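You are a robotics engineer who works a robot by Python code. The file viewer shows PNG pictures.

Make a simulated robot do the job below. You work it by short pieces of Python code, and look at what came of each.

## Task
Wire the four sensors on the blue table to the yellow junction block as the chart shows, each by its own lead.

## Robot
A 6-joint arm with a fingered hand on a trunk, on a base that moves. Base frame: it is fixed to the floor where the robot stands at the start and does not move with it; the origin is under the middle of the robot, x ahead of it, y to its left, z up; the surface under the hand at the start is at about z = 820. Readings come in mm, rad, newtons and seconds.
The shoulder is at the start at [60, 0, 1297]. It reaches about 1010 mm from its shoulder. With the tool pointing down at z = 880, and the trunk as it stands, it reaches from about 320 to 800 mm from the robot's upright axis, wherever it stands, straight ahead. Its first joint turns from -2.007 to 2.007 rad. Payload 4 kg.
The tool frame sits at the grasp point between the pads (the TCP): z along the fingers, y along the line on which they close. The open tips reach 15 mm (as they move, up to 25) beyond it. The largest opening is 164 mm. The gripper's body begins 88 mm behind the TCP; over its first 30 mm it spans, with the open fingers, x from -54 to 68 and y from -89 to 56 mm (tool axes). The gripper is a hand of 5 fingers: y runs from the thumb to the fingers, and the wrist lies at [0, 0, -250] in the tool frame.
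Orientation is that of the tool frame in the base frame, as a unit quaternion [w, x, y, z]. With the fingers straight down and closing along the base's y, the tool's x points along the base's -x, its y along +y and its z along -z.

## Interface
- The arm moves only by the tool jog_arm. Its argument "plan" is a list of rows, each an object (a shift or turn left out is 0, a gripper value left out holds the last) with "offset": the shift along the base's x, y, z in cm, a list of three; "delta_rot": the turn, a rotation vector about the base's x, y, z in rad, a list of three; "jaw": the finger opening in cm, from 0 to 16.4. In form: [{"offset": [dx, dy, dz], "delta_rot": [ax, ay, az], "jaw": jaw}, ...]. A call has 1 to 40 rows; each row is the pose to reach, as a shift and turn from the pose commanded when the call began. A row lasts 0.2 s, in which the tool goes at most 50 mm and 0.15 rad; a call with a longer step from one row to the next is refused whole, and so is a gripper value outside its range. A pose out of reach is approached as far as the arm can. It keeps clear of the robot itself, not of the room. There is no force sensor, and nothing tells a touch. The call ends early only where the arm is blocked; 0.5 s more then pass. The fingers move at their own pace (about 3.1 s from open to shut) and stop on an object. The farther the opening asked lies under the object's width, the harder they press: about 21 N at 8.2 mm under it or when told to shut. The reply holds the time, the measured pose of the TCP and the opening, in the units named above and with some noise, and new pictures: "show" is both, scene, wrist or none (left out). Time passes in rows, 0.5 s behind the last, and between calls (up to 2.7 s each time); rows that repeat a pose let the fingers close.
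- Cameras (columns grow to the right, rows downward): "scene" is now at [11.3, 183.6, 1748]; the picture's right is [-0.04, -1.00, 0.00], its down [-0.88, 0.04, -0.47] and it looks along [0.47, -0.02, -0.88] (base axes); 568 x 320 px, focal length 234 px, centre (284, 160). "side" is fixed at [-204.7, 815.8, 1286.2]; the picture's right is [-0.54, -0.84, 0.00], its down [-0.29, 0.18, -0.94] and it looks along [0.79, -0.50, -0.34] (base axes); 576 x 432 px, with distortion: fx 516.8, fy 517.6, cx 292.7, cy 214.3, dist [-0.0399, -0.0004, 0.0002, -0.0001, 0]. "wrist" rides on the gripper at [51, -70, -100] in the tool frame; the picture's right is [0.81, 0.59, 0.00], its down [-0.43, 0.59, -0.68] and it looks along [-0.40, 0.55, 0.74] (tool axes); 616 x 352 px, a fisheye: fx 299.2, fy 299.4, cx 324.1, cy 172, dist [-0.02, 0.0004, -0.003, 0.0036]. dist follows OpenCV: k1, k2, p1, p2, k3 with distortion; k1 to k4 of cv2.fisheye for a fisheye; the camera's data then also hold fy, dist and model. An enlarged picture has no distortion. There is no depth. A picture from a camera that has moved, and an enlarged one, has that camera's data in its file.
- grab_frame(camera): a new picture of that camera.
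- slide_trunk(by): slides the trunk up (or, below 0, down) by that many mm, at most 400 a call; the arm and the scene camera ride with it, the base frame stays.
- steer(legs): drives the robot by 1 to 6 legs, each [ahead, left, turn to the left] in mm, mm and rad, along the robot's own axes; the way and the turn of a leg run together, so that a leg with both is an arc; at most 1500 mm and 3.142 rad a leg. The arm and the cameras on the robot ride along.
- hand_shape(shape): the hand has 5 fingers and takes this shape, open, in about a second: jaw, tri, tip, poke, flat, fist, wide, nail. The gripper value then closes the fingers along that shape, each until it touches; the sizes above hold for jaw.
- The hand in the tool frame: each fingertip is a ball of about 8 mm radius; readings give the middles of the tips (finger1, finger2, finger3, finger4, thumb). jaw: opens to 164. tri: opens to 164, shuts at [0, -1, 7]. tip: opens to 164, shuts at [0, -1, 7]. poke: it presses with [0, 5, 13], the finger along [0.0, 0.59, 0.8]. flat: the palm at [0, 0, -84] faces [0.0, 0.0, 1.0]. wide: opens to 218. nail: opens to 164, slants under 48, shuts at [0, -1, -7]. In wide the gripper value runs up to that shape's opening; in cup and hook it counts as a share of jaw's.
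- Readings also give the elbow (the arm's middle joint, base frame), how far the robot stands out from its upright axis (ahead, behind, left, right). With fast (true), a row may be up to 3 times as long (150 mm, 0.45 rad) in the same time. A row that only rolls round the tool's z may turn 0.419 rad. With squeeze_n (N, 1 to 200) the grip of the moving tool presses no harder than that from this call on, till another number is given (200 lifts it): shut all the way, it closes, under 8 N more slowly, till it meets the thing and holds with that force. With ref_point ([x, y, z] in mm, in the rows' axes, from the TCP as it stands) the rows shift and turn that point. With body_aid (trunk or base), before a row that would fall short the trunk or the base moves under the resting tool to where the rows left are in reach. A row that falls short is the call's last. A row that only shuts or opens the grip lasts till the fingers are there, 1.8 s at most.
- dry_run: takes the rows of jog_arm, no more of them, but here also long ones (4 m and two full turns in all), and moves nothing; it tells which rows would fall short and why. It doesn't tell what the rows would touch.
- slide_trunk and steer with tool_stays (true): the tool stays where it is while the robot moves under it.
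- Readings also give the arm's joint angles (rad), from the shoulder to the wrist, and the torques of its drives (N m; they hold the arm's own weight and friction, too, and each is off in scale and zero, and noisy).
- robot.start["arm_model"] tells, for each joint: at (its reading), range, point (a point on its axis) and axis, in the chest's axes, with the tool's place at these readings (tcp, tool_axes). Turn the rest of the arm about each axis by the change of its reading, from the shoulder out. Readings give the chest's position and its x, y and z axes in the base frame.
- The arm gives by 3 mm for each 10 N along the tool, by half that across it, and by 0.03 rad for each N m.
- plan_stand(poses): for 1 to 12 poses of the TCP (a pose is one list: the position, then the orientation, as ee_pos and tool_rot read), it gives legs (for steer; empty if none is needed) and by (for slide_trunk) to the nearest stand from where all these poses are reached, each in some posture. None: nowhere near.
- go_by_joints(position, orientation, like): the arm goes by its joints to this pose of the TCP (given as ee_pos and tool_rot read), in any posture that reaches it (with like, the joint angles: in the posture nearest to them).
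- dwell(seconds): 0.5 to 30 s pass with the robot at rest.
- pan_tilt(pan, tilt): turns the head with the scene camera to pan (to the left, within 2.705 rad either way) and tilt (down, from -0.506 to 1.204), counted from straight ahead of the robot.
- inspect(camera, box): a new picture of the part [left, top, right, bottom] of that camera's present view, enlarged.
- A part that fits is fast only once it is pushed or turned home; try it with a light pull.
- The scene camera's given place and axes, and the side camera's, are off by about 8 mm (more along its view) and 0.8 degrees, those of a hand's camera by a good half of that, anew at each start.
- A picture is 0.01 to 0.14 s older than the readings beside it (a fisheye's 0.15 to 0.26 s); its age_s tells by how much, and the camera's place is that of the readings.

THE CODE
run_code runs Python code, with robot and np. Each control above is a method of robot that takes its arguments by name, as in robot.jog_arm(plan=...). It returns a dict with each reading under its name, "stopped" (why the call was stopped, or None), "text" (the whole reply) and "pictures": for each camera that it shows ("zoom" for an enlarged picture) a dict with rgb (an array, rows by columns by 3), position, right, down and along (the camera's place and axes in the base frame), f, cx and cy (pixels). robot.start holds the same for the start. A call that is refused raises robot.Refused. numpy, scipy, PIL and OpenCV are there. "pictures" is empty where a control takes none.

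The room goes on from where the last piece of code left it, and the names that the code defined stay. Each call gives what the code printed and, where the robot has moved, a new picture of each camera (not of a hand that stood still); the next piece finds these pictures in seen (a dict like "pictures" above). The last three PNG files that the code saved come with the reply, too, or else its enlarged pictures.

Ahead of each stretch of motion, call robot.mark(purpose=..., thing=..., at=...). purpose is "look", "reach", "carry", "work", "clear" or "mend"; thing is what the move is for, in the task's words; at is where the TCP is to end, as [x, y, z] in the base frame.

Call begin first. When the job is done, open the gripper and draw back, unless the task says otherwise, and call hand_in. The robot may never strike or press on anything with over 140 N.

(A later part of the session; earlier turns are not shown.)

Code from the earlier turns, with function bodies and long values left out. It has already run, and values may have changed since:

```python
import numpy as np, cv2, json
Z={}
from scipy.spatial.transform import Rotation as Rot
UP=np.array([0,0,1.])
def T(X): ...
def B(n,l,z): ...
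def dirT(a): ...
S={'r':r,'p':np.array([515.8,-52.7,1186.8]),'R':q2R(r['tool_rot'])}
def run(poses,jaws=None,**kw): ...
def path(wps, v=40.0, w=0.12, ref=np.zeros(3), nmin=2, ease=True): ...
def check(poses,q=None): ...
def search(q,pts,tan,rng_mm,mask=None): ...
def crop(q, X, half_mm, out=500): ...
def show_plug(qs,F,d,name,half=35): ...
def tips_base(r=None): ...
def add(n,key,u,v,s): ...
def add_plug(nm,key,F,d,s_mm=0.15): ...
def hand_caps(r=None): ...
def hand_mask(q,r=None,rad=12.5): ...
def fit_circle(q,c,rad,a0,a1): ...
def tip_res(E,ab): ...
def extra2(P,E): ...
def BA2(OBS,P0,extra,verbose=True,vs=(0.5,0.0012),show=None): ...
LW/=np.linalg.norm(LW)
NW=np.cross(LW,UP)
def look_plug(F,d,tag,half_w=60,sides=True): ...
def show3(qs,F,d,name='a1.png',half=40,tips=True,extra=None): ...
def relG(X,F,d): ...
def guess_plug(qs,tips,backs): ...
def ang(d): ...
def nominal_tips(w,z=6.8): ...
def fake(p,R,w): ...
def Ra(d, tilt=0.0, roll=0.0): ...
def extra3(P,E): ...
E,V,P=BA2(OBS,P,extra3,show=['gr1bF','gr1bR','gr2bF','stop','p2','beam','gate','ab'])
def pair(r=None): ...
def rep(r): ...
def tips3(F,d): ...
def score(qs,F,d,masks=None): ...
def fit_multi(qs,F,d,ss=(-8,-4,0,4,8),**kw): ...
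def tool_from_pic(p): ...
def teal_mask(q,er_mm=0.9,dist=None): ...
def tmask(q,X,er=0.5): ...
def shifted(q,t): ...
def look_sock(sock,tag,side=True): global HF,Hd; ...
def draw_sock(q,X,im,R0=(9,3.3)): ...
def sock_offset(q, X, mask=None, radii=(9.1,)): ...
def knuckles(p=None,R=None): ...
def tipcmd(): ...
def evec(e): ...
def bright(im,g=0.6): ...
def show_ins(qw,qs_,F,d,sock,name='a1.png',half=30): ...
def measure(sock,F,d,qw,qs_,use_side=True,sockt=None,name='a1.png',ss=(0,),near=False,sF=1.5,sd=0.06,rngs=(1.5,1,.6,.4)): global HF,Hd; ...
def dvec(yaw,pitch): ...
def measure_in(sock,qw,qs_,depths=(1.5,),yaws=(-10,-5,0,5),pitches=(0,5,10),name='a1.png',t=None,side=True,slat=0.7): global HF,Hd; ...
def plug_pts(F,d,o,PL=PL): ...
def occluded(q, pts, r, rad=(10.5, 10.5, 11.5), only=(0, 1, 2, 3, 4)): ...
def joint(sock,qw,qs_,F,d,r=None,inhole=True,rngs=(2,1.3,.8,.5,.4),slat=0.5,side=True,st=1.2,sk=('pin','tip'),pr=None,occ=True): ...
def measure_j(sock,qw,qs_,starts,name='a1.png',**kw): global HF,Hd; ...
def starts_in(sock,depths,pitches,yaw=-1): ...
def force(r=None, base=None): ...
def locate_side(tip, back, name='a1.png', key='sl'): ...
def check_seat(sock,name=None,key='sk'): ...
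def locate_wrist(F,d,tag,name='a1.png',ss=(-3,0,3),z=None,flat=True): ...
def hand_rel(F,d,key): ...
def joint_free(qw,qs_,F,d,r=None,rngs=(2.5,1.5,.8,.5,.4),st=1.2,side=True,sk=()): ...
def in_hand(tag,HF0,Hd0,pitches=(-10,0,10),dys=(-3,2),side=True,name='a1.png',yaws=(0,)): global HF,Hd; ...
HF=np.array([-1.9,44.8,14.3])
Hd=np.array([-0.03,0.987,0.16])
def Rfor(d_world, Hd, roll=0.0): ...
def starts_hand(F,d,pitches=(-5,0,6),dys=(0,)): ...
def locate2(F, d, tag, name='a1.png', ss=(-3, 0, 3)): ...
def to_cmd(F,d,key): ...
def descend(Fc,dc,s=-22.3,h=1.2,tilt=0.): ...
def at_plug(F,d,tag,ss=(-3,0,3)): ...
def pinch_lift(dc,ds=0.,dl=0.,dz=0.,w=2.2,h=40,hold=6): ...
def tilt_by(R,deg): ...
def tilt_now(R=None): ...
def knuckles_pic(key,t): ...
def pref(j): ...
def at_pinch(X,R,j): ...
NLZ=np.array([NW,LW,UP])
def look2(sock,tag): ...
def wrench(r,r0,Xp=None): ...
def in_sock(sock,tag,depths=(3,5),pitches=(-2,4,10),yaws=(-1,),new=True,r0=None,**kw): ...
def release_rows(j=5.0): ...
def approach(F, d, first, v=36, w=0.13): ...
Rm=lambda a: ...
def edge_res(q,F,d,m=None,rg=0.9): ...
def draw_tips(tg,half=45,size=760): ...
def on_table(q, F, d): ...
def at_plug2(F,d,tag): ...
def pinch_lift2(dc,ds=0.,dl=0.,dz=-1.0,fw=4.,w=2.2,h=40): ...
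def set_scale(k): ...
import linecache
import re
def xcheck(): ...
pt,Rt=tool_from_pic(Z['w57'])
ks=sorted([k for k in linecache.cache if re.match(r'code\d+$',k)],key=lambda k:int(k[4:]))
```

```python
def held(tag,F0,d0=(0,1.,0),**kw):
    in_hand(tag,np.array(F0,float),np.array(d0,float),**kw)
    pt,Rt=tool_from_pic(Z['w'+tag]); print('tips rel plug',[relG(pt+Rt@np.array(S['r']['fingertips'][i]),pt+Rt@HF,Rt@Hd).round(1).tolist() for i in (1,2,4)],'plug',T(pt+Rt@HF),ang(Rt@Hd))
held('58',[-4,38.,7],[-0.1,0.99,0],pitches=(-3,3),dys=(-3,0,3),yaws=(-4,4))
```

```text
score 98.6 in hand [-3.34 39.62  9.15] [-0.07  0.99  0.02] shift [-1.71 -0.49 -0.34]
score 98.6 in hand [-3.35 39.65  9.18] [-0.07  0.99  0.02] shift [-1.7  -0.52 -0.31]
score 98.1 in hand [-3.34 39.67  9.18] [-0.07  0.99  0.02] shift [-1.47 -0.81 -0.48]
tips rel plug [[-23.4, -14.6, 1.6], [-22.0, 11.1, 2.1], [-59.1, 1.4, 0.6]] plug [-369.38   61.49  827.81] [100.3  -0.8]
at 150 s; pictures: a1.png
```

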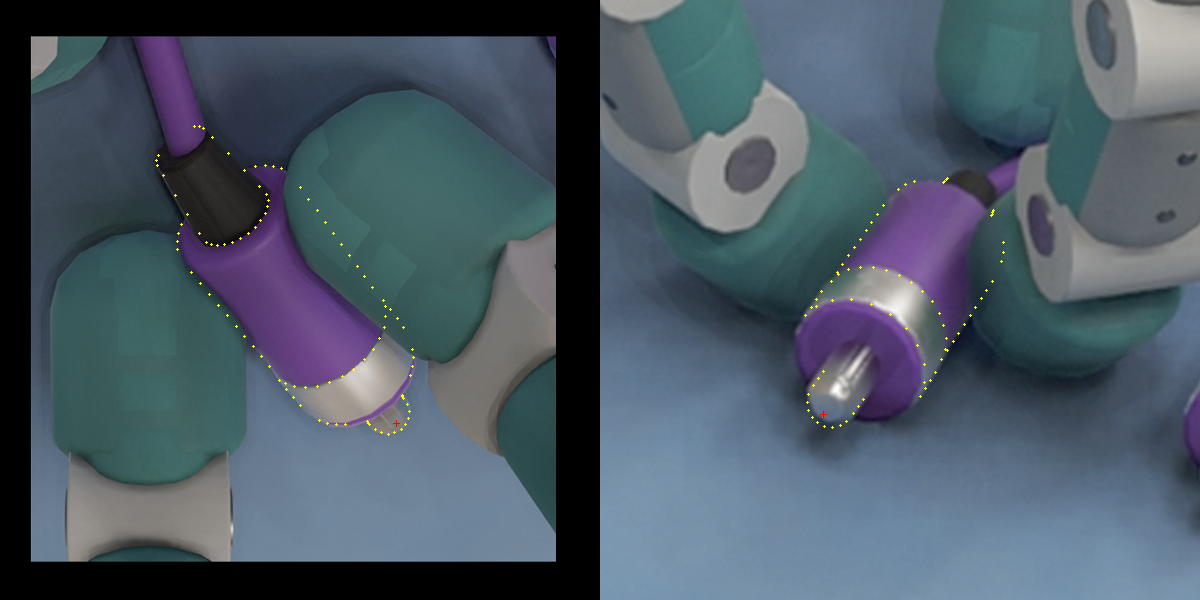

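```python
robot.mark(purpose='carry',thing='purple plug to port 6',at=(P['p6']-63*NW+10*UP).tolist())
p0=S['p'].copy(); r=run([(p0+h*UP,S['R']) for h in (3,9,18,28,36,40)])
```

```text
t 151.9 stopped None tcp(T) [-362.07   22.6   875.  ] err [ 0.67 -0.56 -0.07] rot err mrad [ 0.6  -1.91  1.42] w 22.4
  q [-0.78  0.32  0.    2.16  0.    0.66 -1.41] tq [  1.35 -12.6    0.06  -7.77   0.03  -0.09  -0.03] chest z 1097.7
  tips f2,f3,th [[12.1, 14.9, 7.2], [-12.0, 15.9, 6.7], [-0.1, -19.0, 7.5]]
at 152 s; pictures: scene, wrist, side
```

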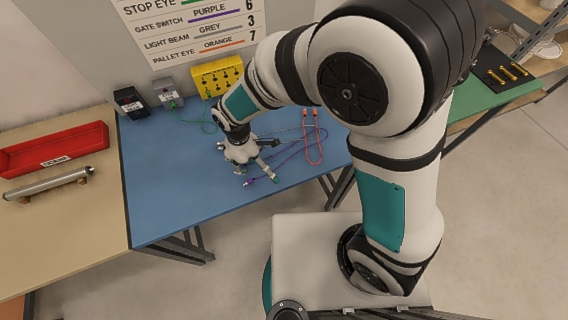

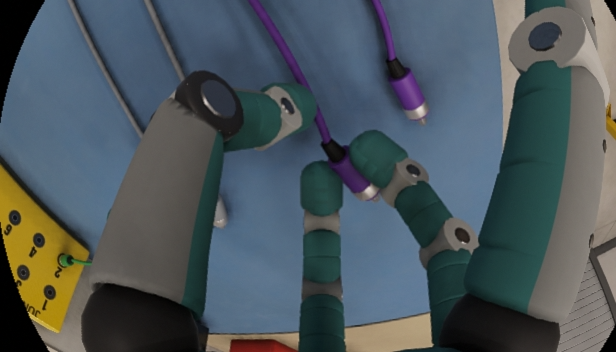

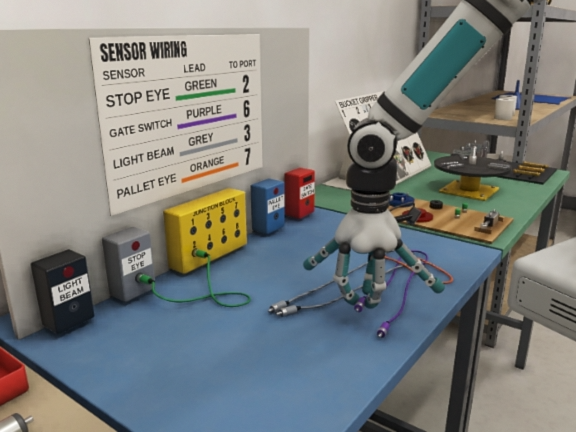

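```python
held('59',[-3,38.5,9.5],[-0.07,0.99,0.0],pitches=(-4,3),dys=(-2,2))
```

```text
score 73.8 in hand [-1.68 39.35  9.03] [-0.01  0.99  0.01] shift [-0.77  0.27 -2.67]
score 72.6 in hand [-1.59 39.19  8.84] [-0.01  0.99  0.01] shift [-0.05 -0.08  0.26]
score 67.5 in hand [-1.59 39.15  8.81] [-0.01  0.99  0.01] shift [ 0.78 -0.31  2.87]
tips rel plug [[-24.4, -13.6, 1.6], [-23.2, 10.5, 2.2], [-57.9, -1.1, 1.1]] plug [-371.05   61.97  865.33] [103.8   -0.33]
at 152 s; pictures: a1.png
```

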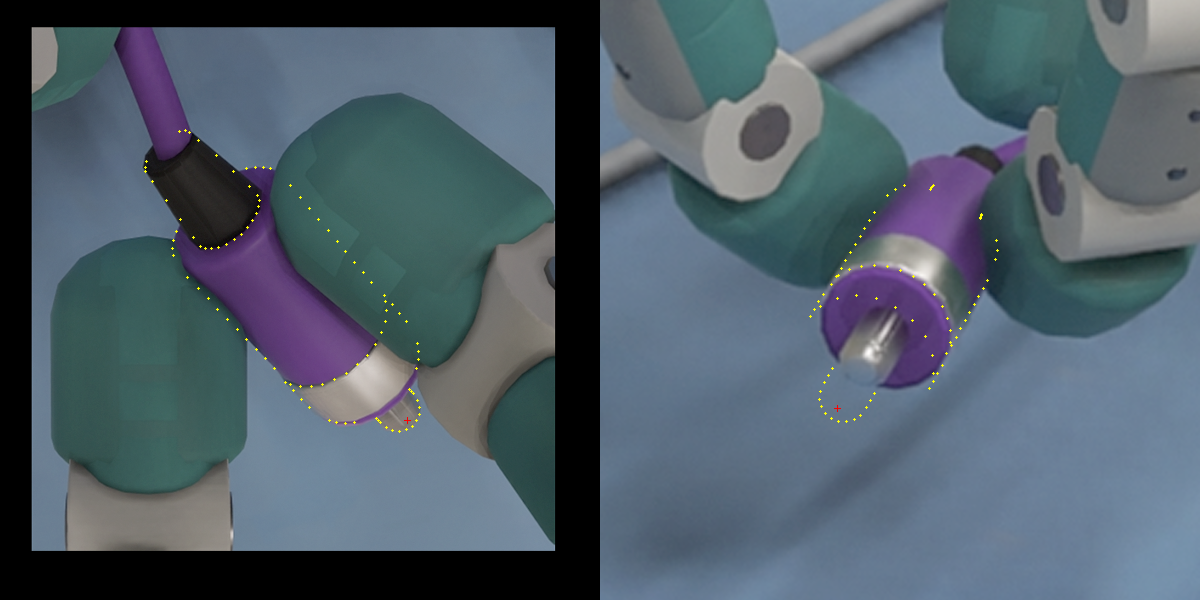

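```python
HF,Hd=np.array([-1.6,39.2,8.9]),np.array([-0.01,1,0.01]); Hd/=np.linalg.norm(Hd)
def carry(sock,vias,pitch=7,gap=15,v=30,w=0.12,go=True,bias=(0,0,0)):
    # vias: (N,L,z,share of the turn) for the plug's tip
    ref=HF+10*Hd; Rg=Rfor(dvec(0,pitch),Hd); R0=S['R']; rv=Rot.from_matrix(Rg@R0.T).as_rotvec(); X=P[sock]-gap*NW-evec(bias)
    wps=[(B(n,l,z_),Rot.from_rotvec(rv*a).as_matrix()@R0) for n,l,z_,a in vias]+[(X-30*NW+4*UP,Rg),(X,Rg)]
    poses=path(wps,v=v,w=w,ref=ref); check(poses); print('knuckles',knuckles(*poses[-1]))
    if not go: print([T(p+R@ref).round(0).tolist() for p,R in poses]); return poses
    return run(poses)
poses=carry('p6',[(-290,40,890,0.3),(-150,0,890,0.75)],go=False)
r=run(poses)
```

```text
21 rows; q min [-0.77  0.32  0.    1.21 -0.04  0.67 -1.37] max [-0.56  0.9   0.    2.15  0.02  0.91  0.21] step [0.02 0.06 0.   0.08 0.01 0.03 0.14]
knuckles [-20.16 -28.14 -38.79]
[[-366.0, 69.0, 869.0], [-357.0, 65.0, 873.0], [-346.0, 61.0, 877.0], [-333.0, 56.0, 882.0], [-319.0, 51.0, 886.0], [-303.0, 45.0, 889.0], [-287.0, 39.0, 890.0], [-269.0, 33.0, 890.0], [-250.0, 27.0, 890.0], [-231.0, 21.0, 890.0], [-212.0, 16.0, 890.0], [-191.0, 11.0, 890.0], [-170.0, 5.0, 890.0], [-148.0, -0.0, 890.0], [-126.0, -6.0, 888.0], [-103.0, -11.0, 883.0], [-80.0, -16.0, 877.0], [-60.0, -20.0, 872.0], [-43.0, -22.0, 869.0], [-27.0, -22.0, 867.0], [-15.0, -22.0, 866.0]]
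t 156.6 stopped None tcp(T) [-65.06 -22.71 867.5 ] err [ 0.09 -2.24 -0.68] rot err mrad [1.94 0.2  2.92] w 21.6
  q [-0.56  0.89  0.    1.22 -0.03  0.9   0.19] tq [  1.64 -23.31  -0.02  -9.9   -0.05  -0.25  -0.01] chest z 1098.4
  tips f2,f3,th [[12.6, 16.0, 7.1], [-12.2, 14.7, 7.1], [-0.1, -19.0, 7.5]]
at 157 s; pictures: scene, wrist, side
```

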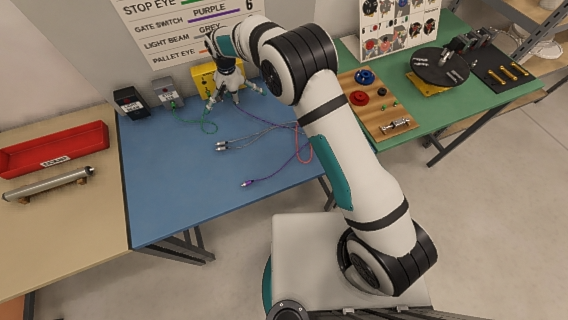

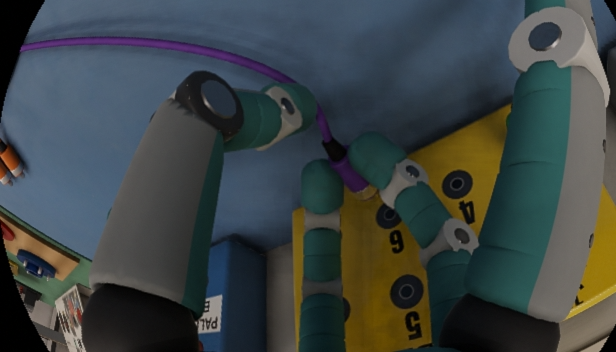

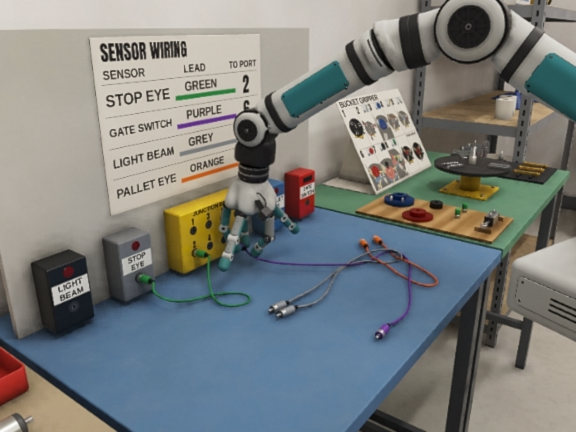

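```python
def before(sock,tag,pitches=(-4,0,4),dys=(-1.5,1.5)):
    F,d,qw,qs_=look_sock(sock,tag); e,dj,t=measure_j(sock,qw,qs_,starts_hand(F,d,pitches,dys),inhole=False)
    pt,Rt=tool_from_pic(Z['w'+tag]); print('tips rel plug',[relG(np.array(S['r']['fingertips'][i])*[1,1,-1],HF*[1,1,-1],Hd*[1,1,-1]).round(1).tolist() for i in (1,2)],'knuckles',knuckles_pic('w'+tag,t),'tilt',round(tilt_now(),1),'true-cmd',NLZ@(pt+t-S['p']))
    S['free']=S['r']; return e,dj,t
e,dj,t=before('p6','60')
```

```text
score 96.7 tip-socket [-14.94  -1.68  -2.48] yaw,pitch [-2.38  6.23] cam shift [ 1.   -0.47 -2.09]
score 96.6 tip-socket [-14.93  -1.69  -2.49] yaw,pitch [-2.39  6.21] cam shift [ 0.99 -0.47 -2.08]
score 96.6 tip-socket [-14.93  -1.7   -2.5 ] yaw,pitch [-2.4   6.21] cam shift [ 1.01 -0.48 -2.09]
in hand [-2.1  38.25  8.52] [-0.06  1.    0.02]
tips rel plug [[-23.1, 13.4, 0.9], [-23.0, -11.4, 0.9]] knuckles [-20.   -27.66 -37.91] tilt 7.6 true-cmd [ 1.04 -0.94 -2.53]
at 157 s; pictures: a1.png
```

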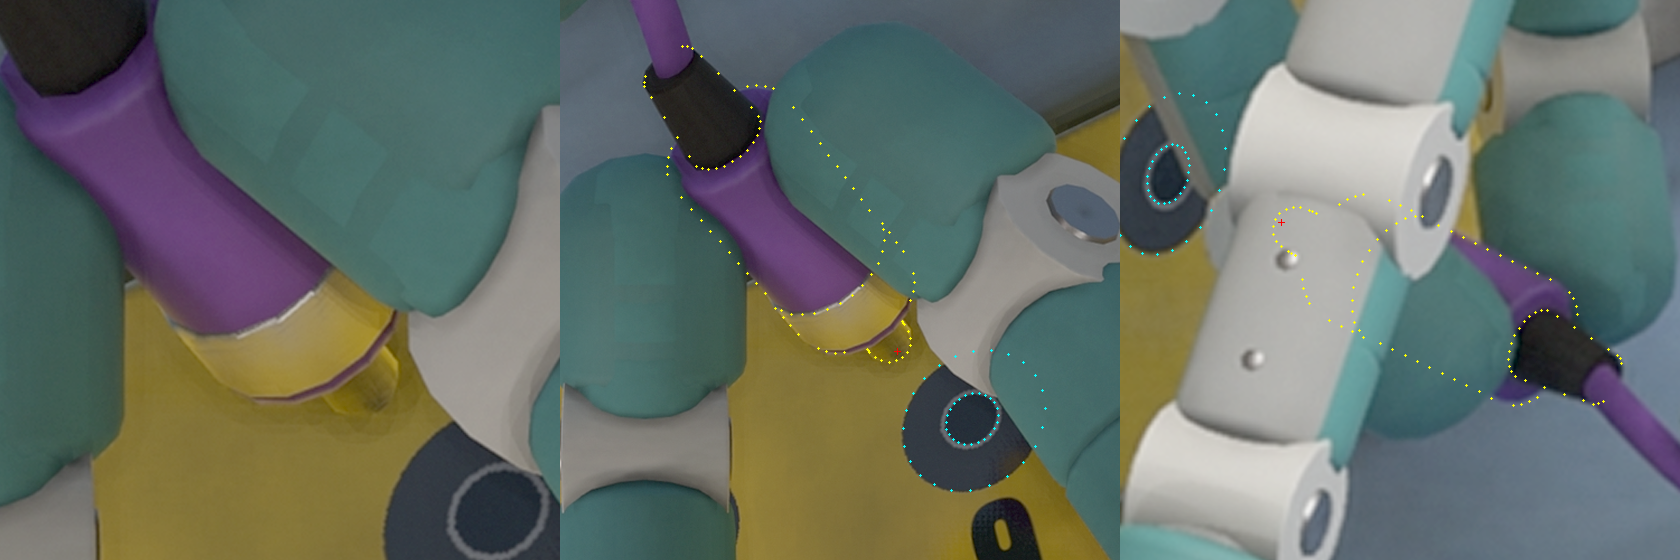

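```python
def line_up(e,dj,depth,pitch=8.,v=6,yaw=0.):
    ref=HF+10*Hd; X=tipcmd()-evec(e)+depth*NW; y_,p_=ang(dj)
    R=Rot.from_rotvec(UP*np.radians(yaw-y_)).as_matrix()@tilt_by(S['R'],pitch-p_)
    Xm=X-min(5,0.5*abs(depth-e[0]))*NW
    poses=path([(Xm,R),(X,R)],v=v,w=0.04,ref=ref); print('knuckles',knuckles(*poses[-1])); return run(poses)
r=line_up(e,dj,-2.0)
```

```text
knuckles [ -8.69 -16.13 -26.44]
t 157.8 stopped None tcp(T) [-52.37 -21.97 868.8 ] err [-0.06 -1.15 -0.35] rot err mrad [-0.95  1.25 -3.76] w 21.5
  q [-0.55  0.9   0.    1.19 -0.03  0.89  0.16] tq [  1.78 -23.69   0.11  -9.82  -0.08  -0.41  -0.13] chest z 1098.3
  tips f2,f3,th [[12.1, 15.0, 6.8], [-12.2, 14.7, 7.1], [-0.1, -19.0, 7.5]]
at 158 s; pictures: scene, wrist, side
```

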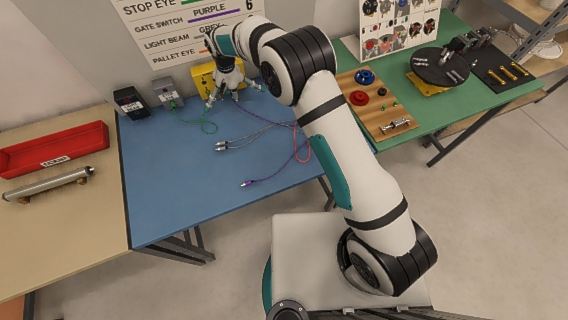

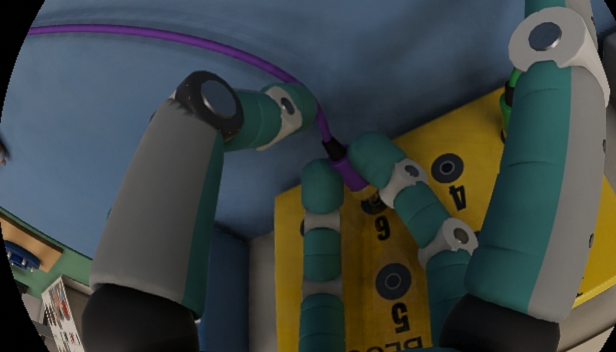

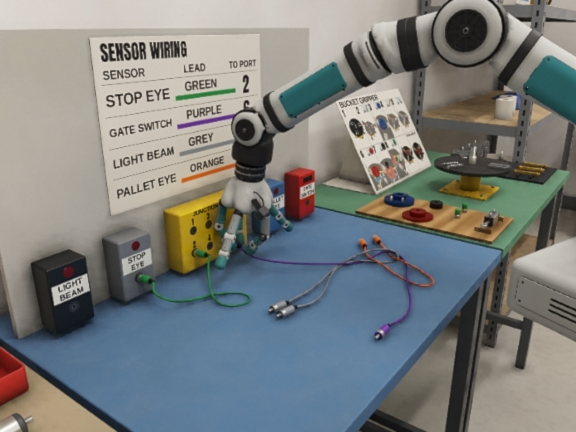

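```python
e,dj,t=before('p6','61',pitches=(-2,2),dys=(-1,1))
```

```text
score 85.8 tip-socket [-0.84 -0.06  1.24] yaw,pitch [-0.03  8.92] cam shift [ 1.86  0.2  -0.92]
score 85.8 tip-socket [-0.84 -0.06  1.24] yaw,pitch [-0.01  8.93] cam shift [ 1.89  0.2  -0.93]
score 85.0 tip-socket [-0.83 -0.03  1.34] yaw,pitch [0.07 9.11] cam shift [ 1.81  0.23 -0.89]
in hand [-2.32 38.74  9.2 ] [-0.05  1.    0.01]
tips rel plug [[-24.4, 13.3, 2.3], [-23.6, -11.0, 2.0]] knuckles [ -7.13 -14.59 -24.88] tilt 9.3 true-cmd [ 1.63 -0.4  -0.85]
at 158 s; pictures: a1.png
```

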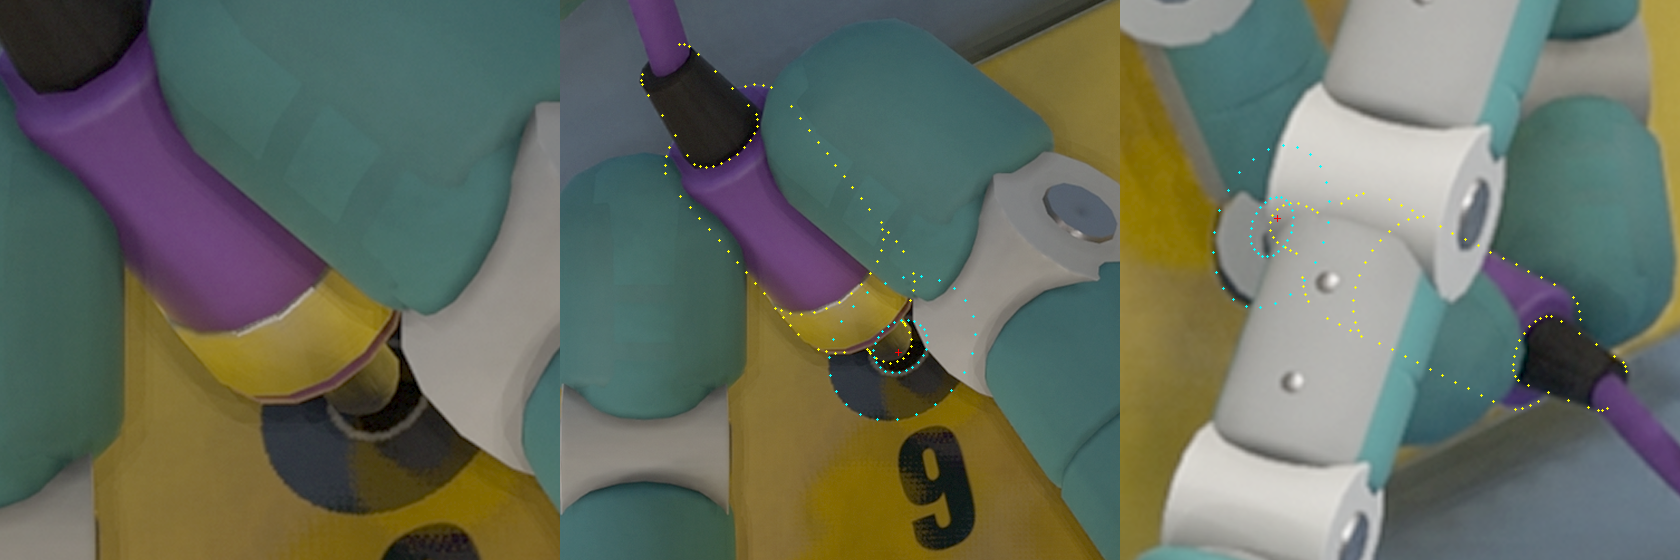

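```python
def enter(e,dj,lean=19.5,depth=5.,extra=1.5,pit=2.):
    ref=pair().copy(); X0=S['p']+S['R']@ref; R0=S['R']; y_,p_=ang(dj); dl=lean-tilt_now()
    c_=-0.7*(e[1]*LW+e[2]*UP); up_=34*np.sin(np.radians(p_-pit))+0.6
    wps=[(X0+c_+(1.2-e[0])*NW,R0),(X0+c_+(4.0-e[0])*NW+0.3*UP,tilt_by(R0,0.12*dl)),(X0+c_+(depth+extra-e[0])*NW+up_*UP,tilt_by(R0,dl))]
    poses=path(wps,v=2.2,w=0.055,ref=ref); print(len(poses),'rows; knuckles',[knuckles(*p_)[0].round(1) for p_ in poses]); return run(poses)
robot.mark(purpose='work',thing='purple plug into port 6',at=(P['p6']-38*NW+6*UP).tolist())
r=enter(e,dj); print(wrench(r,S['free']))
```

```text
7 rows; knuckles [np.float64(-7.7), np.float64(-6.2), np.float64(-5.0), np.float64(-5.2), np.float64(-6.5), np.float64(-8.5), np.float64(-10.4)]
t 159.8 stopped None tcp(T) [-46.71 -21.45 868.7 ] err [-1.21 -0.67 -1.43] rot err mrad [-0.51  5.63 -3.88] w 21.9
  q [-0.56  0.82  0.    1.38 -0.1   0.62  0.22] tq [  1.49 -24.16   0.16 -11.76  -0.22  -1.32   0.03] chest z 1098.3
  tips f2,f3,th [[10.8, 14.5, 5.7], [-11.3, 14.2, 5.4], [-0.1, -19.0, 7.5]]
(array([ 3.92,  0.79, -0.11]), array([-0.23,  0.38, -0.21, -0.1 ,  0.03,  0.17]))
at 160 s; pictures: scene, wrist, side
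```

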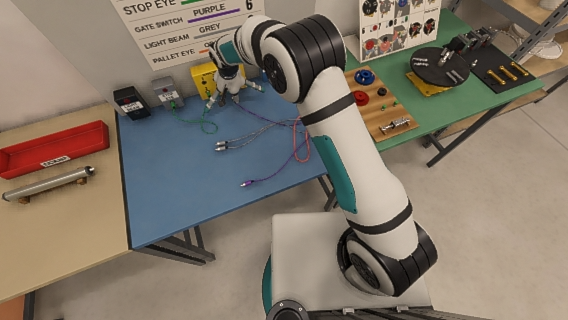

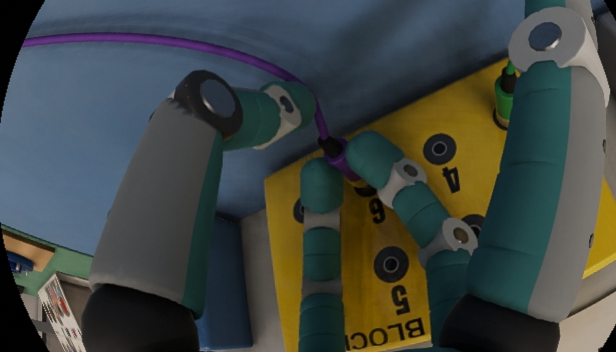

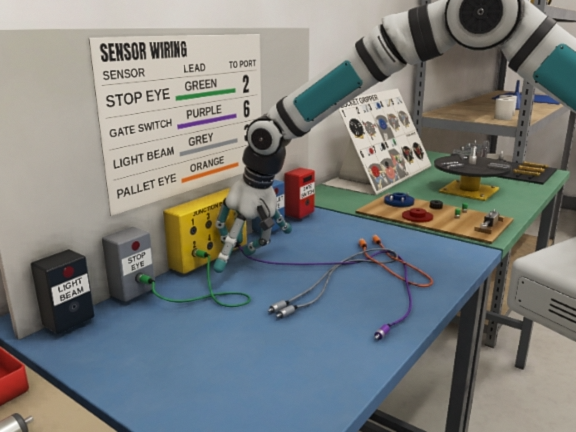

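```python
Fn,dj,off=in_sock('p6','62',depths=(3,5),pitches=(-1,4,8),r0=S['free'])
```

```text
score 67.8 tip-socket [3.9  0.01 0.3 ] yaw,pitch [1.06 5.82] cam shift [ 1.39 -1.94 -0.67]
score 67.8 tip-socket [3.89 0.01 0.3 ] yaw,pitch [1.05 5.82] cam shift [ 1.34 -1.92 -0.65]
score 67.5 tip-socket [ 3.89 -0.    0.3 ] yaw,pitch [1.02 5.8 ] cam shift [ 1.35 -1.93 -0.65]
in hand [-1.71 35.19 15.78] [-0.03  0.97  0.23]
tips rel plug [[-22.8, -11.9, 4.9], [-22.5, 10.2, 5.3], [-54.7, 0.1, -4.5]] knuckles [ -8.42 -11.13 -19.38] tilt 19.5 true-cmd [ 0.82 -1.14 -1.76]
force [ 3.92  0.79 -0.11]
at 160 s; pictures: a1.png
```

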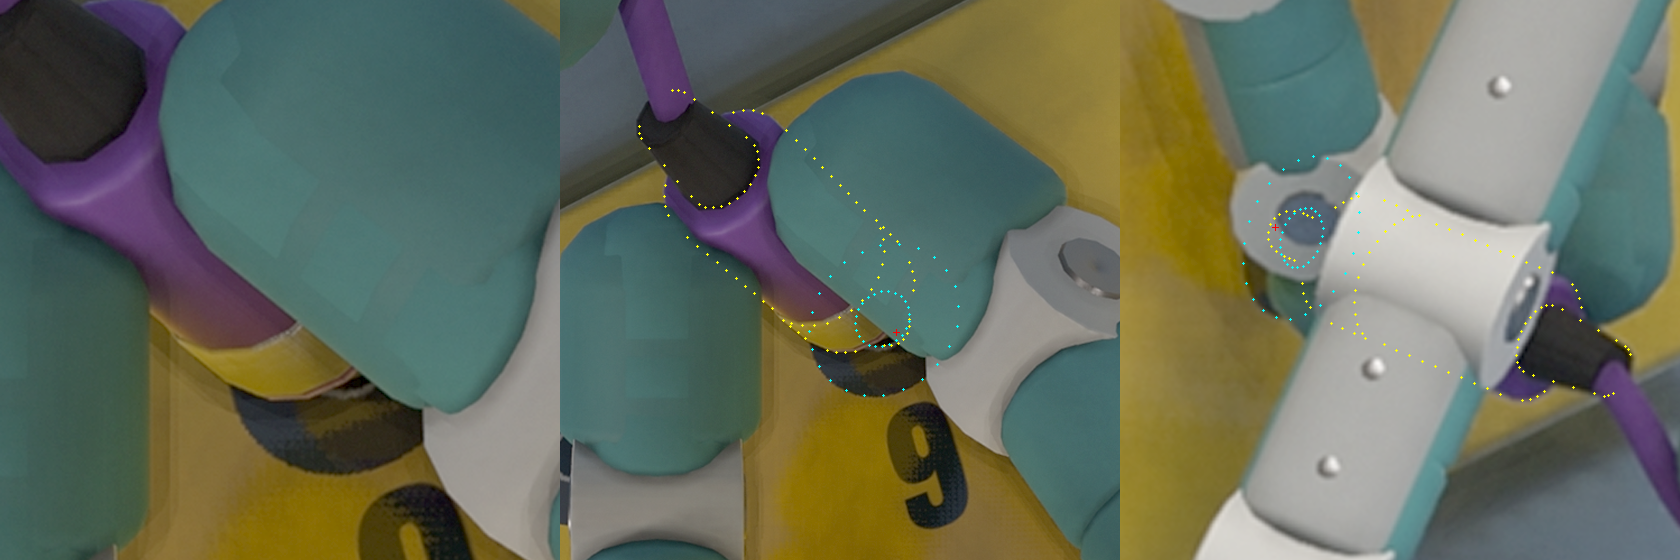

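```python
ref=pair().copy(); X0=S['p']+S['R']@ref; R0=S['R']; R1=tilt_by(R0,4.5)
seq=[((1,0,-0.8),tilt_by(R0,2.2),None),((2,0,-1.2),R1,None),((4,0.3,0.3),R1,1.7),((6.5,0.5,2.0),R1,None),((9,0.5,3.2),R1,None),((11.5,0.5,3.5),R1,None),((13.5,0.5,3.5),R1,None),((15,0.5,3.5),R1,None)]
poses=[(X0+evec(e_)-R_@ref,R_) for e_,R_,_ in seq]
r=run(poses,[j for *_,j in seq],squeeze_n=6); print(wrench(r,S['free']))
```

```text
t 161.9 stopped None tcp(T) [-34.07 -20.27 870.3 ] err [-3.58  0.01 -2.12] rot err mrad [-6.21  8.91 -3.72] w 18.7
  q [-0.57  0.82  0.    1.4  -0.15  0.53  0.27] tq [  2.53 -24.59   0.24 -15.19  -0.39  -3.27  -0.02] chest z 1098.3
  tips f2,f3,th [[10.8, 9.0, 4.7], [-12.4, 8.3, 4.5], [-0.1, -19.0, 7.5]]
(array([13.96,  1.39, -2.45]), array([-0.04,  0.47, -0.33, -0.  ,  0.05,  0.12]))
at 162 s; pictures: scene, wrist, side
```

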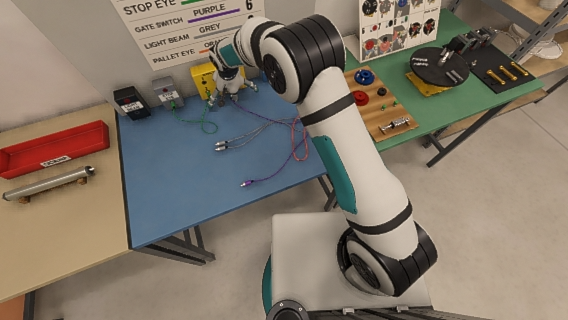

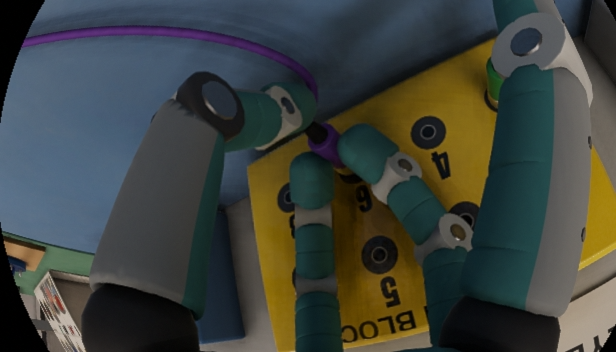

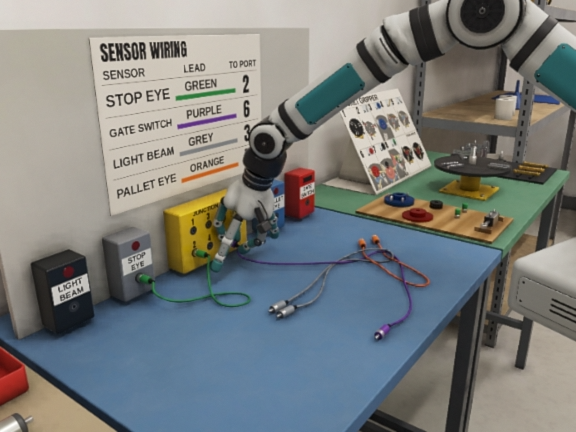

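```python
Fn,dj,off=in_sock('p6','63',depths=(5.5,8,10),pitches=(-2,3),yaws=(-2,2),rngs=(1.5,1,.6,.4,.4),r0=S['free'])
```

```text
score 54.8 tip-socket [7.16 0.25 1.02] yaw,pitch [0.88 7.33] cam shift [-0.22  0.36  1.42]
score 44.0 tip-socket [9.86 2.72 0.08] yaw,pitch [5.39 0.78] cam shift [-3.33  1.57  2.85]
score 43.7 tip-socket [10.12  2.66 -0.33] yaw,pitch [ 5.13 -0.29] cam shift [-0.99  0.7   1.79]
in hand [-3.57 27.03 18.19] [-0.03  0.96  0.28]
tips rel plug [[-21.5, -13.8, 7.8], [-21.5, 9.4, 8.0], [-47.3, -1.9, -2.6]] knuckles [ -5.79  -7.82 -15.54] tilt 24.0 true-cmd [-4.62  0.88 -1.07]
force [13.96  1.39 -2.45]
at 162 s; pictures: a1.png
```

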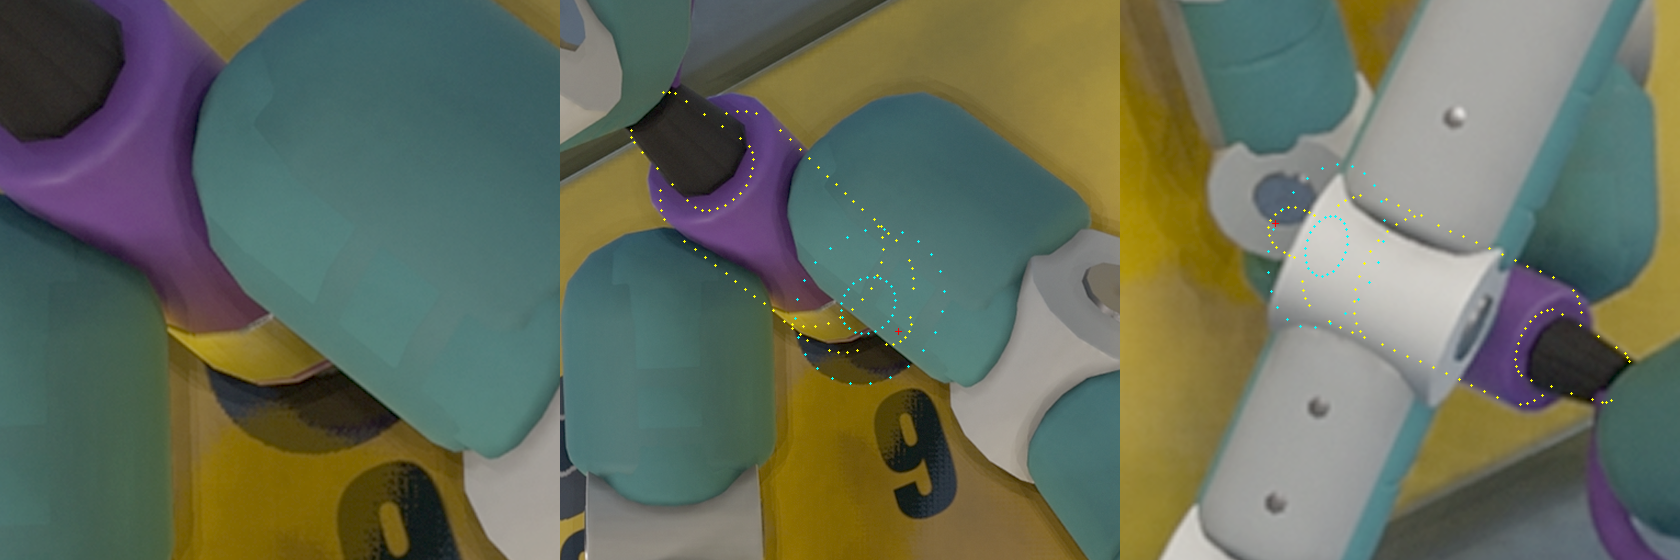

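```python
Fn,dj,off=in_sock('p6','63',depths=(4.5,5.5),pitches=(6,8,10),yaws=(-1,1.5),rngs=(1.5,1,.6,.4,.4),new=False)
```

```text
score 83.3 tip-socket [5.19 0.02 0.51] yaw,pitch [-0.23  6.81] cam shift [ 1.64 -0.28  0.64]
score 83.1 tip-socket [5.17 0.02 0.51] yaw,pitch [-0.24  6.79] cam shift [ 1.64 -0.28  0.64]
score 83.1 tip-socket [5.18 0.02 0.5 ] yaw,pitch [-0.24  6.79] cam shift [ 1.64 -0.28  0.64]
in hand [-2.81 23.69 16.34] [-0.05  0.96  0.29]
tips rel plug [[-18.1, -12.7, 6.8], [-17.6, 10.5, 7.0], [-43.5, -0.4, -3.8]] knuckles [ -3.93  -5.97 -13.68] tilt 24.0 true-cmd [-2.76  0.24 -1.84]
at 162 s; pictures: a1.png
```

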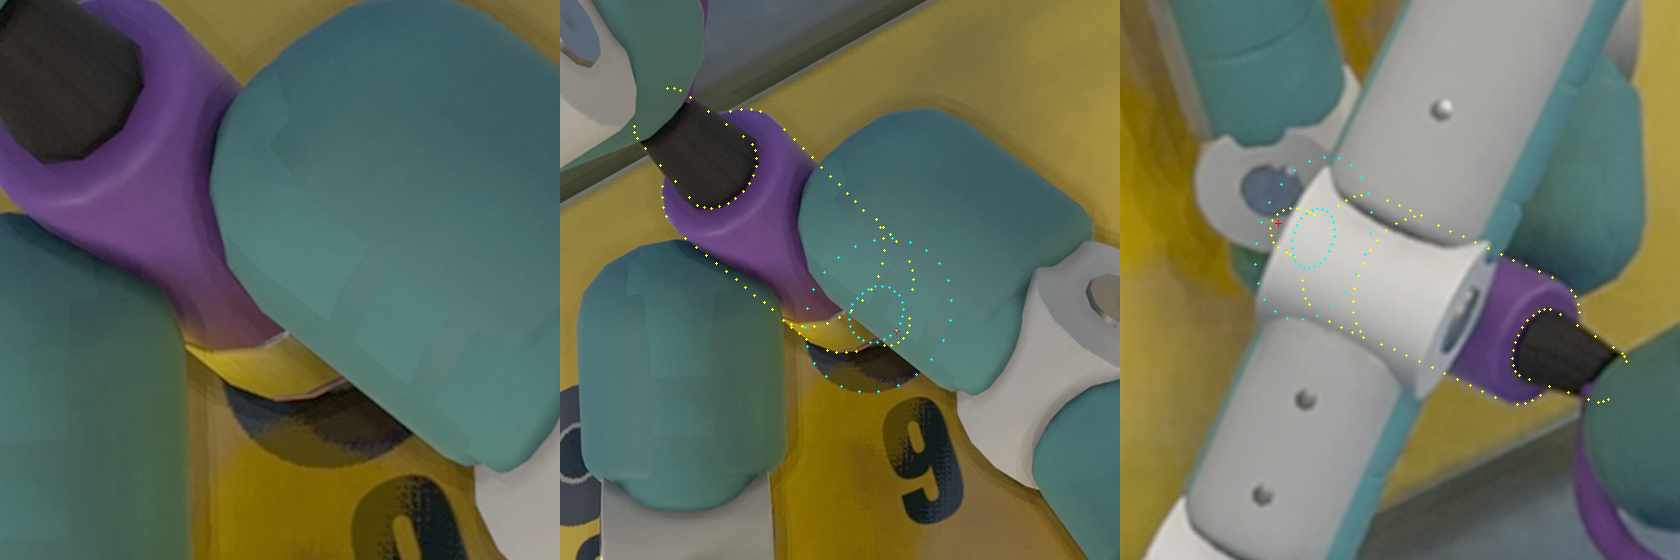

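```python
ref=np.array([0,-19,7.5]); X0=S['p']+S['R']@ref; R0=S['R']
seq=[((0,0,2),1),((0.5,0,4.2),2.2),((2,0,5.5),3.4),((3.8,0,5.8),4.2),((5,0,5.8),4.5)]
poses=[(X0+evec(e_)-tilt_by(R0,a_)@ref,tilt_by(R0,a_)) for e_,a_ in seq]
r=run(poses); print(wrench(r,S['free']))
```

```text
t 163.4 stopped None tcp(T) [-32.07 -19.53 877.9 ] err [-5.39  0.75 -1.4 ] rot err mrad [-7.36 11.61  2.91] w 17.7
  q [-0.57  0.79  0.    1.45 -0.21  0.43  0.33] tq [  3.45 -25.77   0.04 -15.42  -0.49  -3.34  -0.08] chest z 1098.3
  tips f2,f3,th [[7.8, 10.1, 4.9], [-7.8, 12.0, 4.5], [0.8, -24.9, 8.9]]
(array([14.96,  0.44, -1.72]), array([ 0.05, -0.13,  0.09,  0.03, -0.02,  0.05]))
at 163 s; pictures: scene, wrist, side
```

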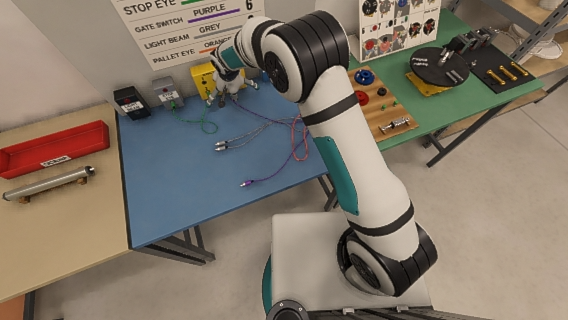

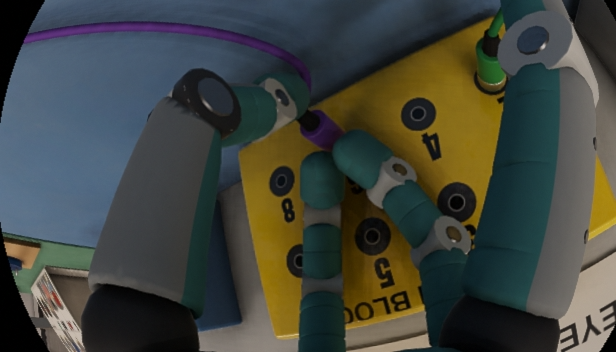

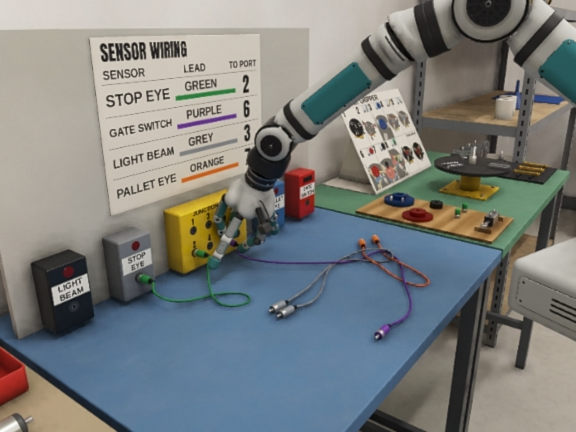

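```python
Fn,dj,off=in_sock('p6','64',depths=(5.5,10),pitches=(-3,1,5),yaws=(-1.5,1.5),rngs=(1.5,1,.6,.4,.4),r0=S['free'])
```

```text
score 75.0 tip-socket [6.51 0.14 0.5 ] yaw,pitch [0.54 5.  ] cam shift [ 1.21 -1.58  0.04]
score 74.7 tip-socket [6.67 0.18 0.56] yaw,pitch [0.88 5.24] cam shift [ 1.54 -1.81 -0.19]
score 61.1 tip-socket [7.46 0.4  0.75] yaw,pitch [2.53 6.3 ] cam shift [-0.91 -2.36 -0.61]
in hand [-2.81 17.23 22.83] [-0.04  0.92  0.39]
tips rel plug [[-13.9, -10.2, 13.6], [-11.7, 5.3, 15.0], [-44.4, -1.7, -3.4]] knuckles [-2.23 -0.97 -6.93] tilt 28.5 true-cmd [-2.94  0.4  -1.75]
force [14.96  0.44 -1.72]
at 163 s; pictures: a1.png
```

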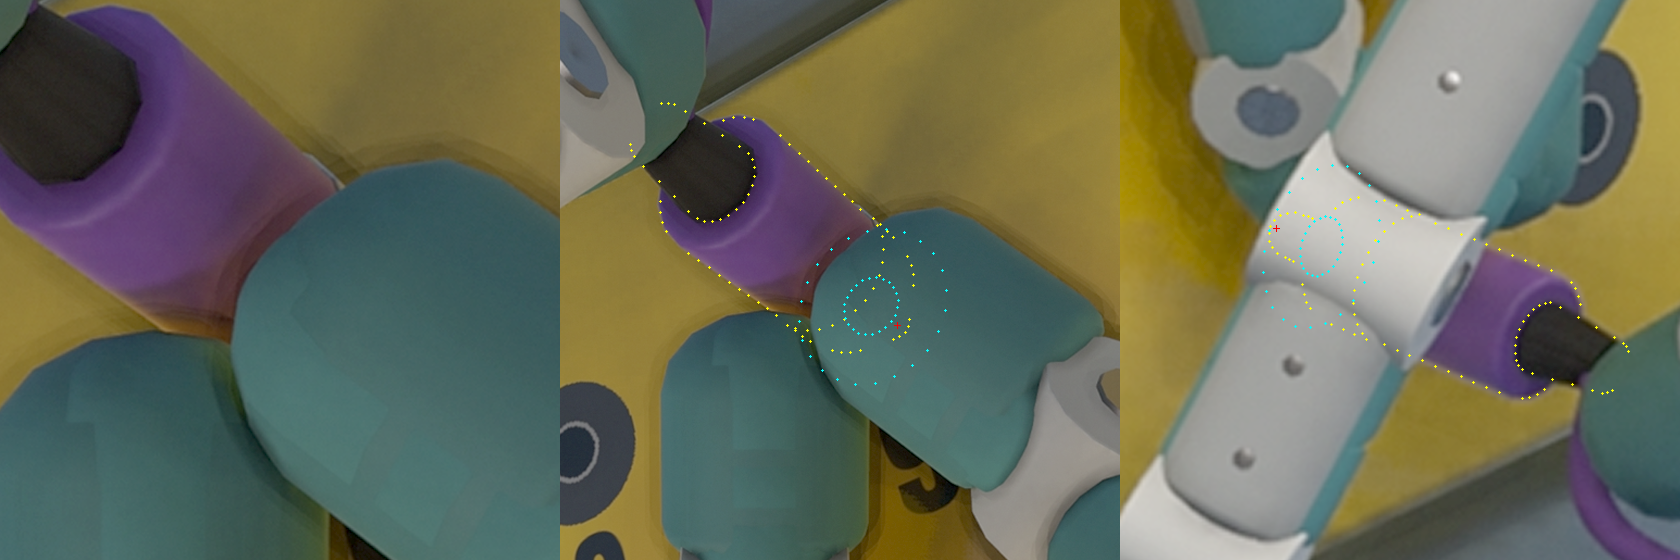

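```python
ref=np.array(S['r']['fingertips'][4]); X0=S['p']+S['R']@ref; R0=S['R']
seq=[((0,0,1.8),2),((0.3,0,3.6),4.2),((1.5,0,4.8),6),((3,0,5),7),((4,0,5),7)]
poses=[(X0+evec(e_)-tilt_by(R0,a_)@ref,tilt_by(R0,a_)) for e_,a_ in seq]
r=run(poses); print(wrench(r,S['free']))
```

```text
t 164.9 stopped None tcp(T) [-32.34 -20.5  883.2 ] err [-7.12 -0.22 -3.1 ] rot err mrad [-7.77 17.    0.27] w 17.0
  q [-0.58  0.74  0.    1.57 -0.45  0.27  0.56] tq [  3.88 -27.58   0.01 -18.6   -0.76  -4.21  -0.03] chest z 1098.3
  tips f2,f3,th [[9.0, 12.2, 7.2], [-10.7, 12.5, 7.0], [-0.1, -19.1, 7.4]]
(array([22.53,  1.19, -1.71]), array([ 0.04, -0.37,  0.39, -0.07, -0.07,  0.1 ]))
at 165 s; pictures: scene, wrist, side
```

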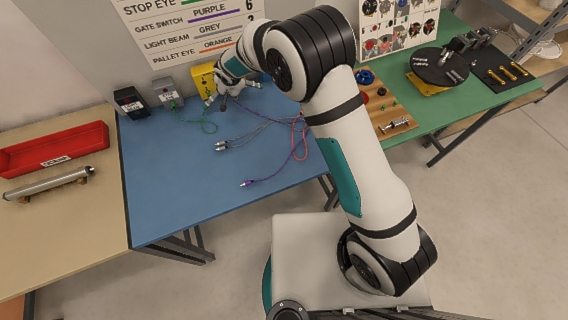

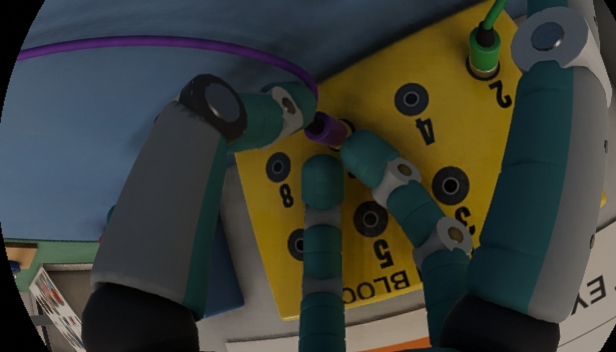

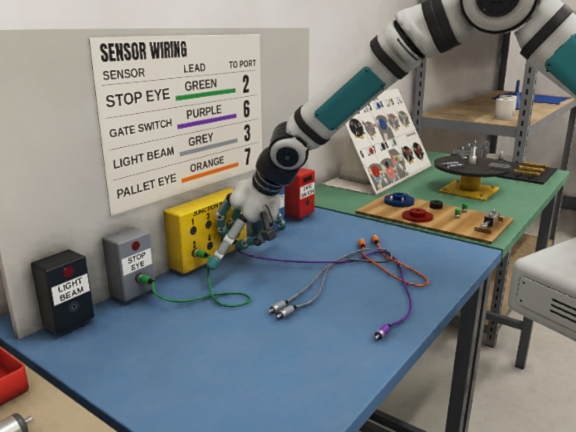

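```python
Fn,dj,off=in_sock('p6','65',depths=(7.5,10),pitches=(-3,1,4),yaws=(-1.5,1.5),rngs=(1.5,1,.6,.4,.4),r0=S['free'])
```

```text
score 80.1 tip-socket [10.03 -0.08 -0.9 ] yaw,pitch [-0.36 -5.86] cam shift [ 1.4  -0.56 -1.43]
score 79.8 tip-socket [10.03 -0.09 -0.9 ] yaw,pitch [-0.36 -5.86] cam shift [ 1.41 -0.56 -1.43]
score 75.1 tip-socket [ 8.07  0.25 -0.22] yaw,pitch [-0.6  -5.77] cam shift [ 0.2  -0.31 -1.05]
in hand [-2.74 15.77 31.28] [-0.05  0.76  0.65]
tips rel plug [[-18.8, -11.3, 15.7], [-17.8, 8.3, 16.7], [-42.1, -0.4, -4.3]] knuckles [-10.95  -4.57  -6.52] tilt 35.5 true-cmd [-5.66  0.35 -3.57]
force [22.53  1.19 -1.71]
at 165 s; pictures: a1.png
```

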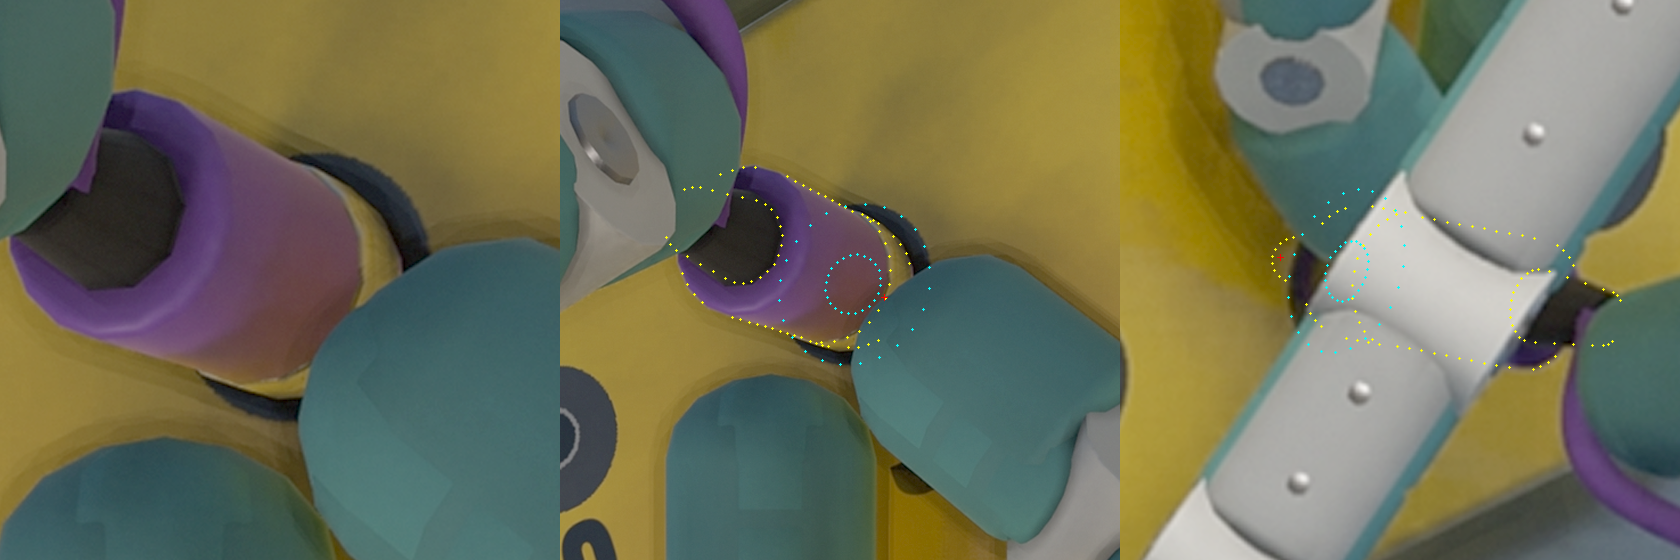

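```python
def R_tilt(deg,yaw=0.): return Ra(dirT(yaw),np.radians(deg))
def repinch(sock,tilt=25.,up=1.0,s=-19.5,bias=(1.5,-0.3,-0.8),jo=4.5,jc=2.2,j0=1.7,unload=8.):
    R0=S['R']; X0=S['p']+R0@pref(j0); R1=R_tilt(tilt); rv=Rot.from_matrix(R1@R0.T).as_rotvec(); Rm=lambda a:Rot.from_rotvec(rv*a).as_matrix()@R0
    Xg=P[sock]+s*NW+up*UP-evec(bias); X1=X0-unload*NW-1.5*UP
    print('pair from',NLZ@(X0-P[sock]),'to',NLZ@(Xg-P[sock]))
    seq=[(X0-0.45*unload*NW-0.7*UP,R0,j0,None),(X1,R0,j0,None),(X1,Rm(.1),3.2,3.2),(0.85*X1+0.15*Xg,Rm(.3),jo,jo),(0.5*X1+0.5*Xg,Rm(.6),jo,None),(0.15*X1+0.85*Xg,Rm(.9),jo,None),(Xg,R1,jo,None)]
    poses=[at_pinch(X,R,j) for X,R,j,_ in seq]; jw=[j for *_,j in seq]
    poses+=[poses[-1]]*3; jw+=[None,jc,None]; check(poses)
    return run(poses,jw,squeeze_n=2)
robot.mark(purpose='work',thing='light pull on purple plug in port 6',at=(P['p6']-45*NW).tolist())
r=repinch('p6'); print(wrench(r,S['free']))
```

```text
pair from [-10.29   2.11  22.72] to [-21.    0.3   1.8]
10 rows; q min [-0.58  0.73  0.    1.47 -0.51  0.25  0.37] max [-0.57  0.79  0.    1.59 -0.2   0.46  0.63] step [0.   0.02 0.   0.05 0.11 0.07 0.09]
t 171.9 stopped None tcp(T) [-46.23 -21.31 863.5 ] err [0.13 0.06 0.19] rot err mrad [-2.55 -2.1   4.32] w 31.6
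  q [-0.57  0.78  0.    1.48 -0.2   0.45  0.37] tq [  1.18 -21.28  -0.12  -9.59  -0.11  -0.41   0.01] chest z 1098.0
  tips f2,f3,th [[14.3, 19.1, 6.5], [-13.8, 17.9, 6.4], [-0.4, -21.0, 5.5]]
(array([ 1.57,  0.81, -3.08]), array([-0.22,  0.57, -0.38, -0.11,  0.07,  0.15]))
at 172 s; pictures: scene, wrist, side
```

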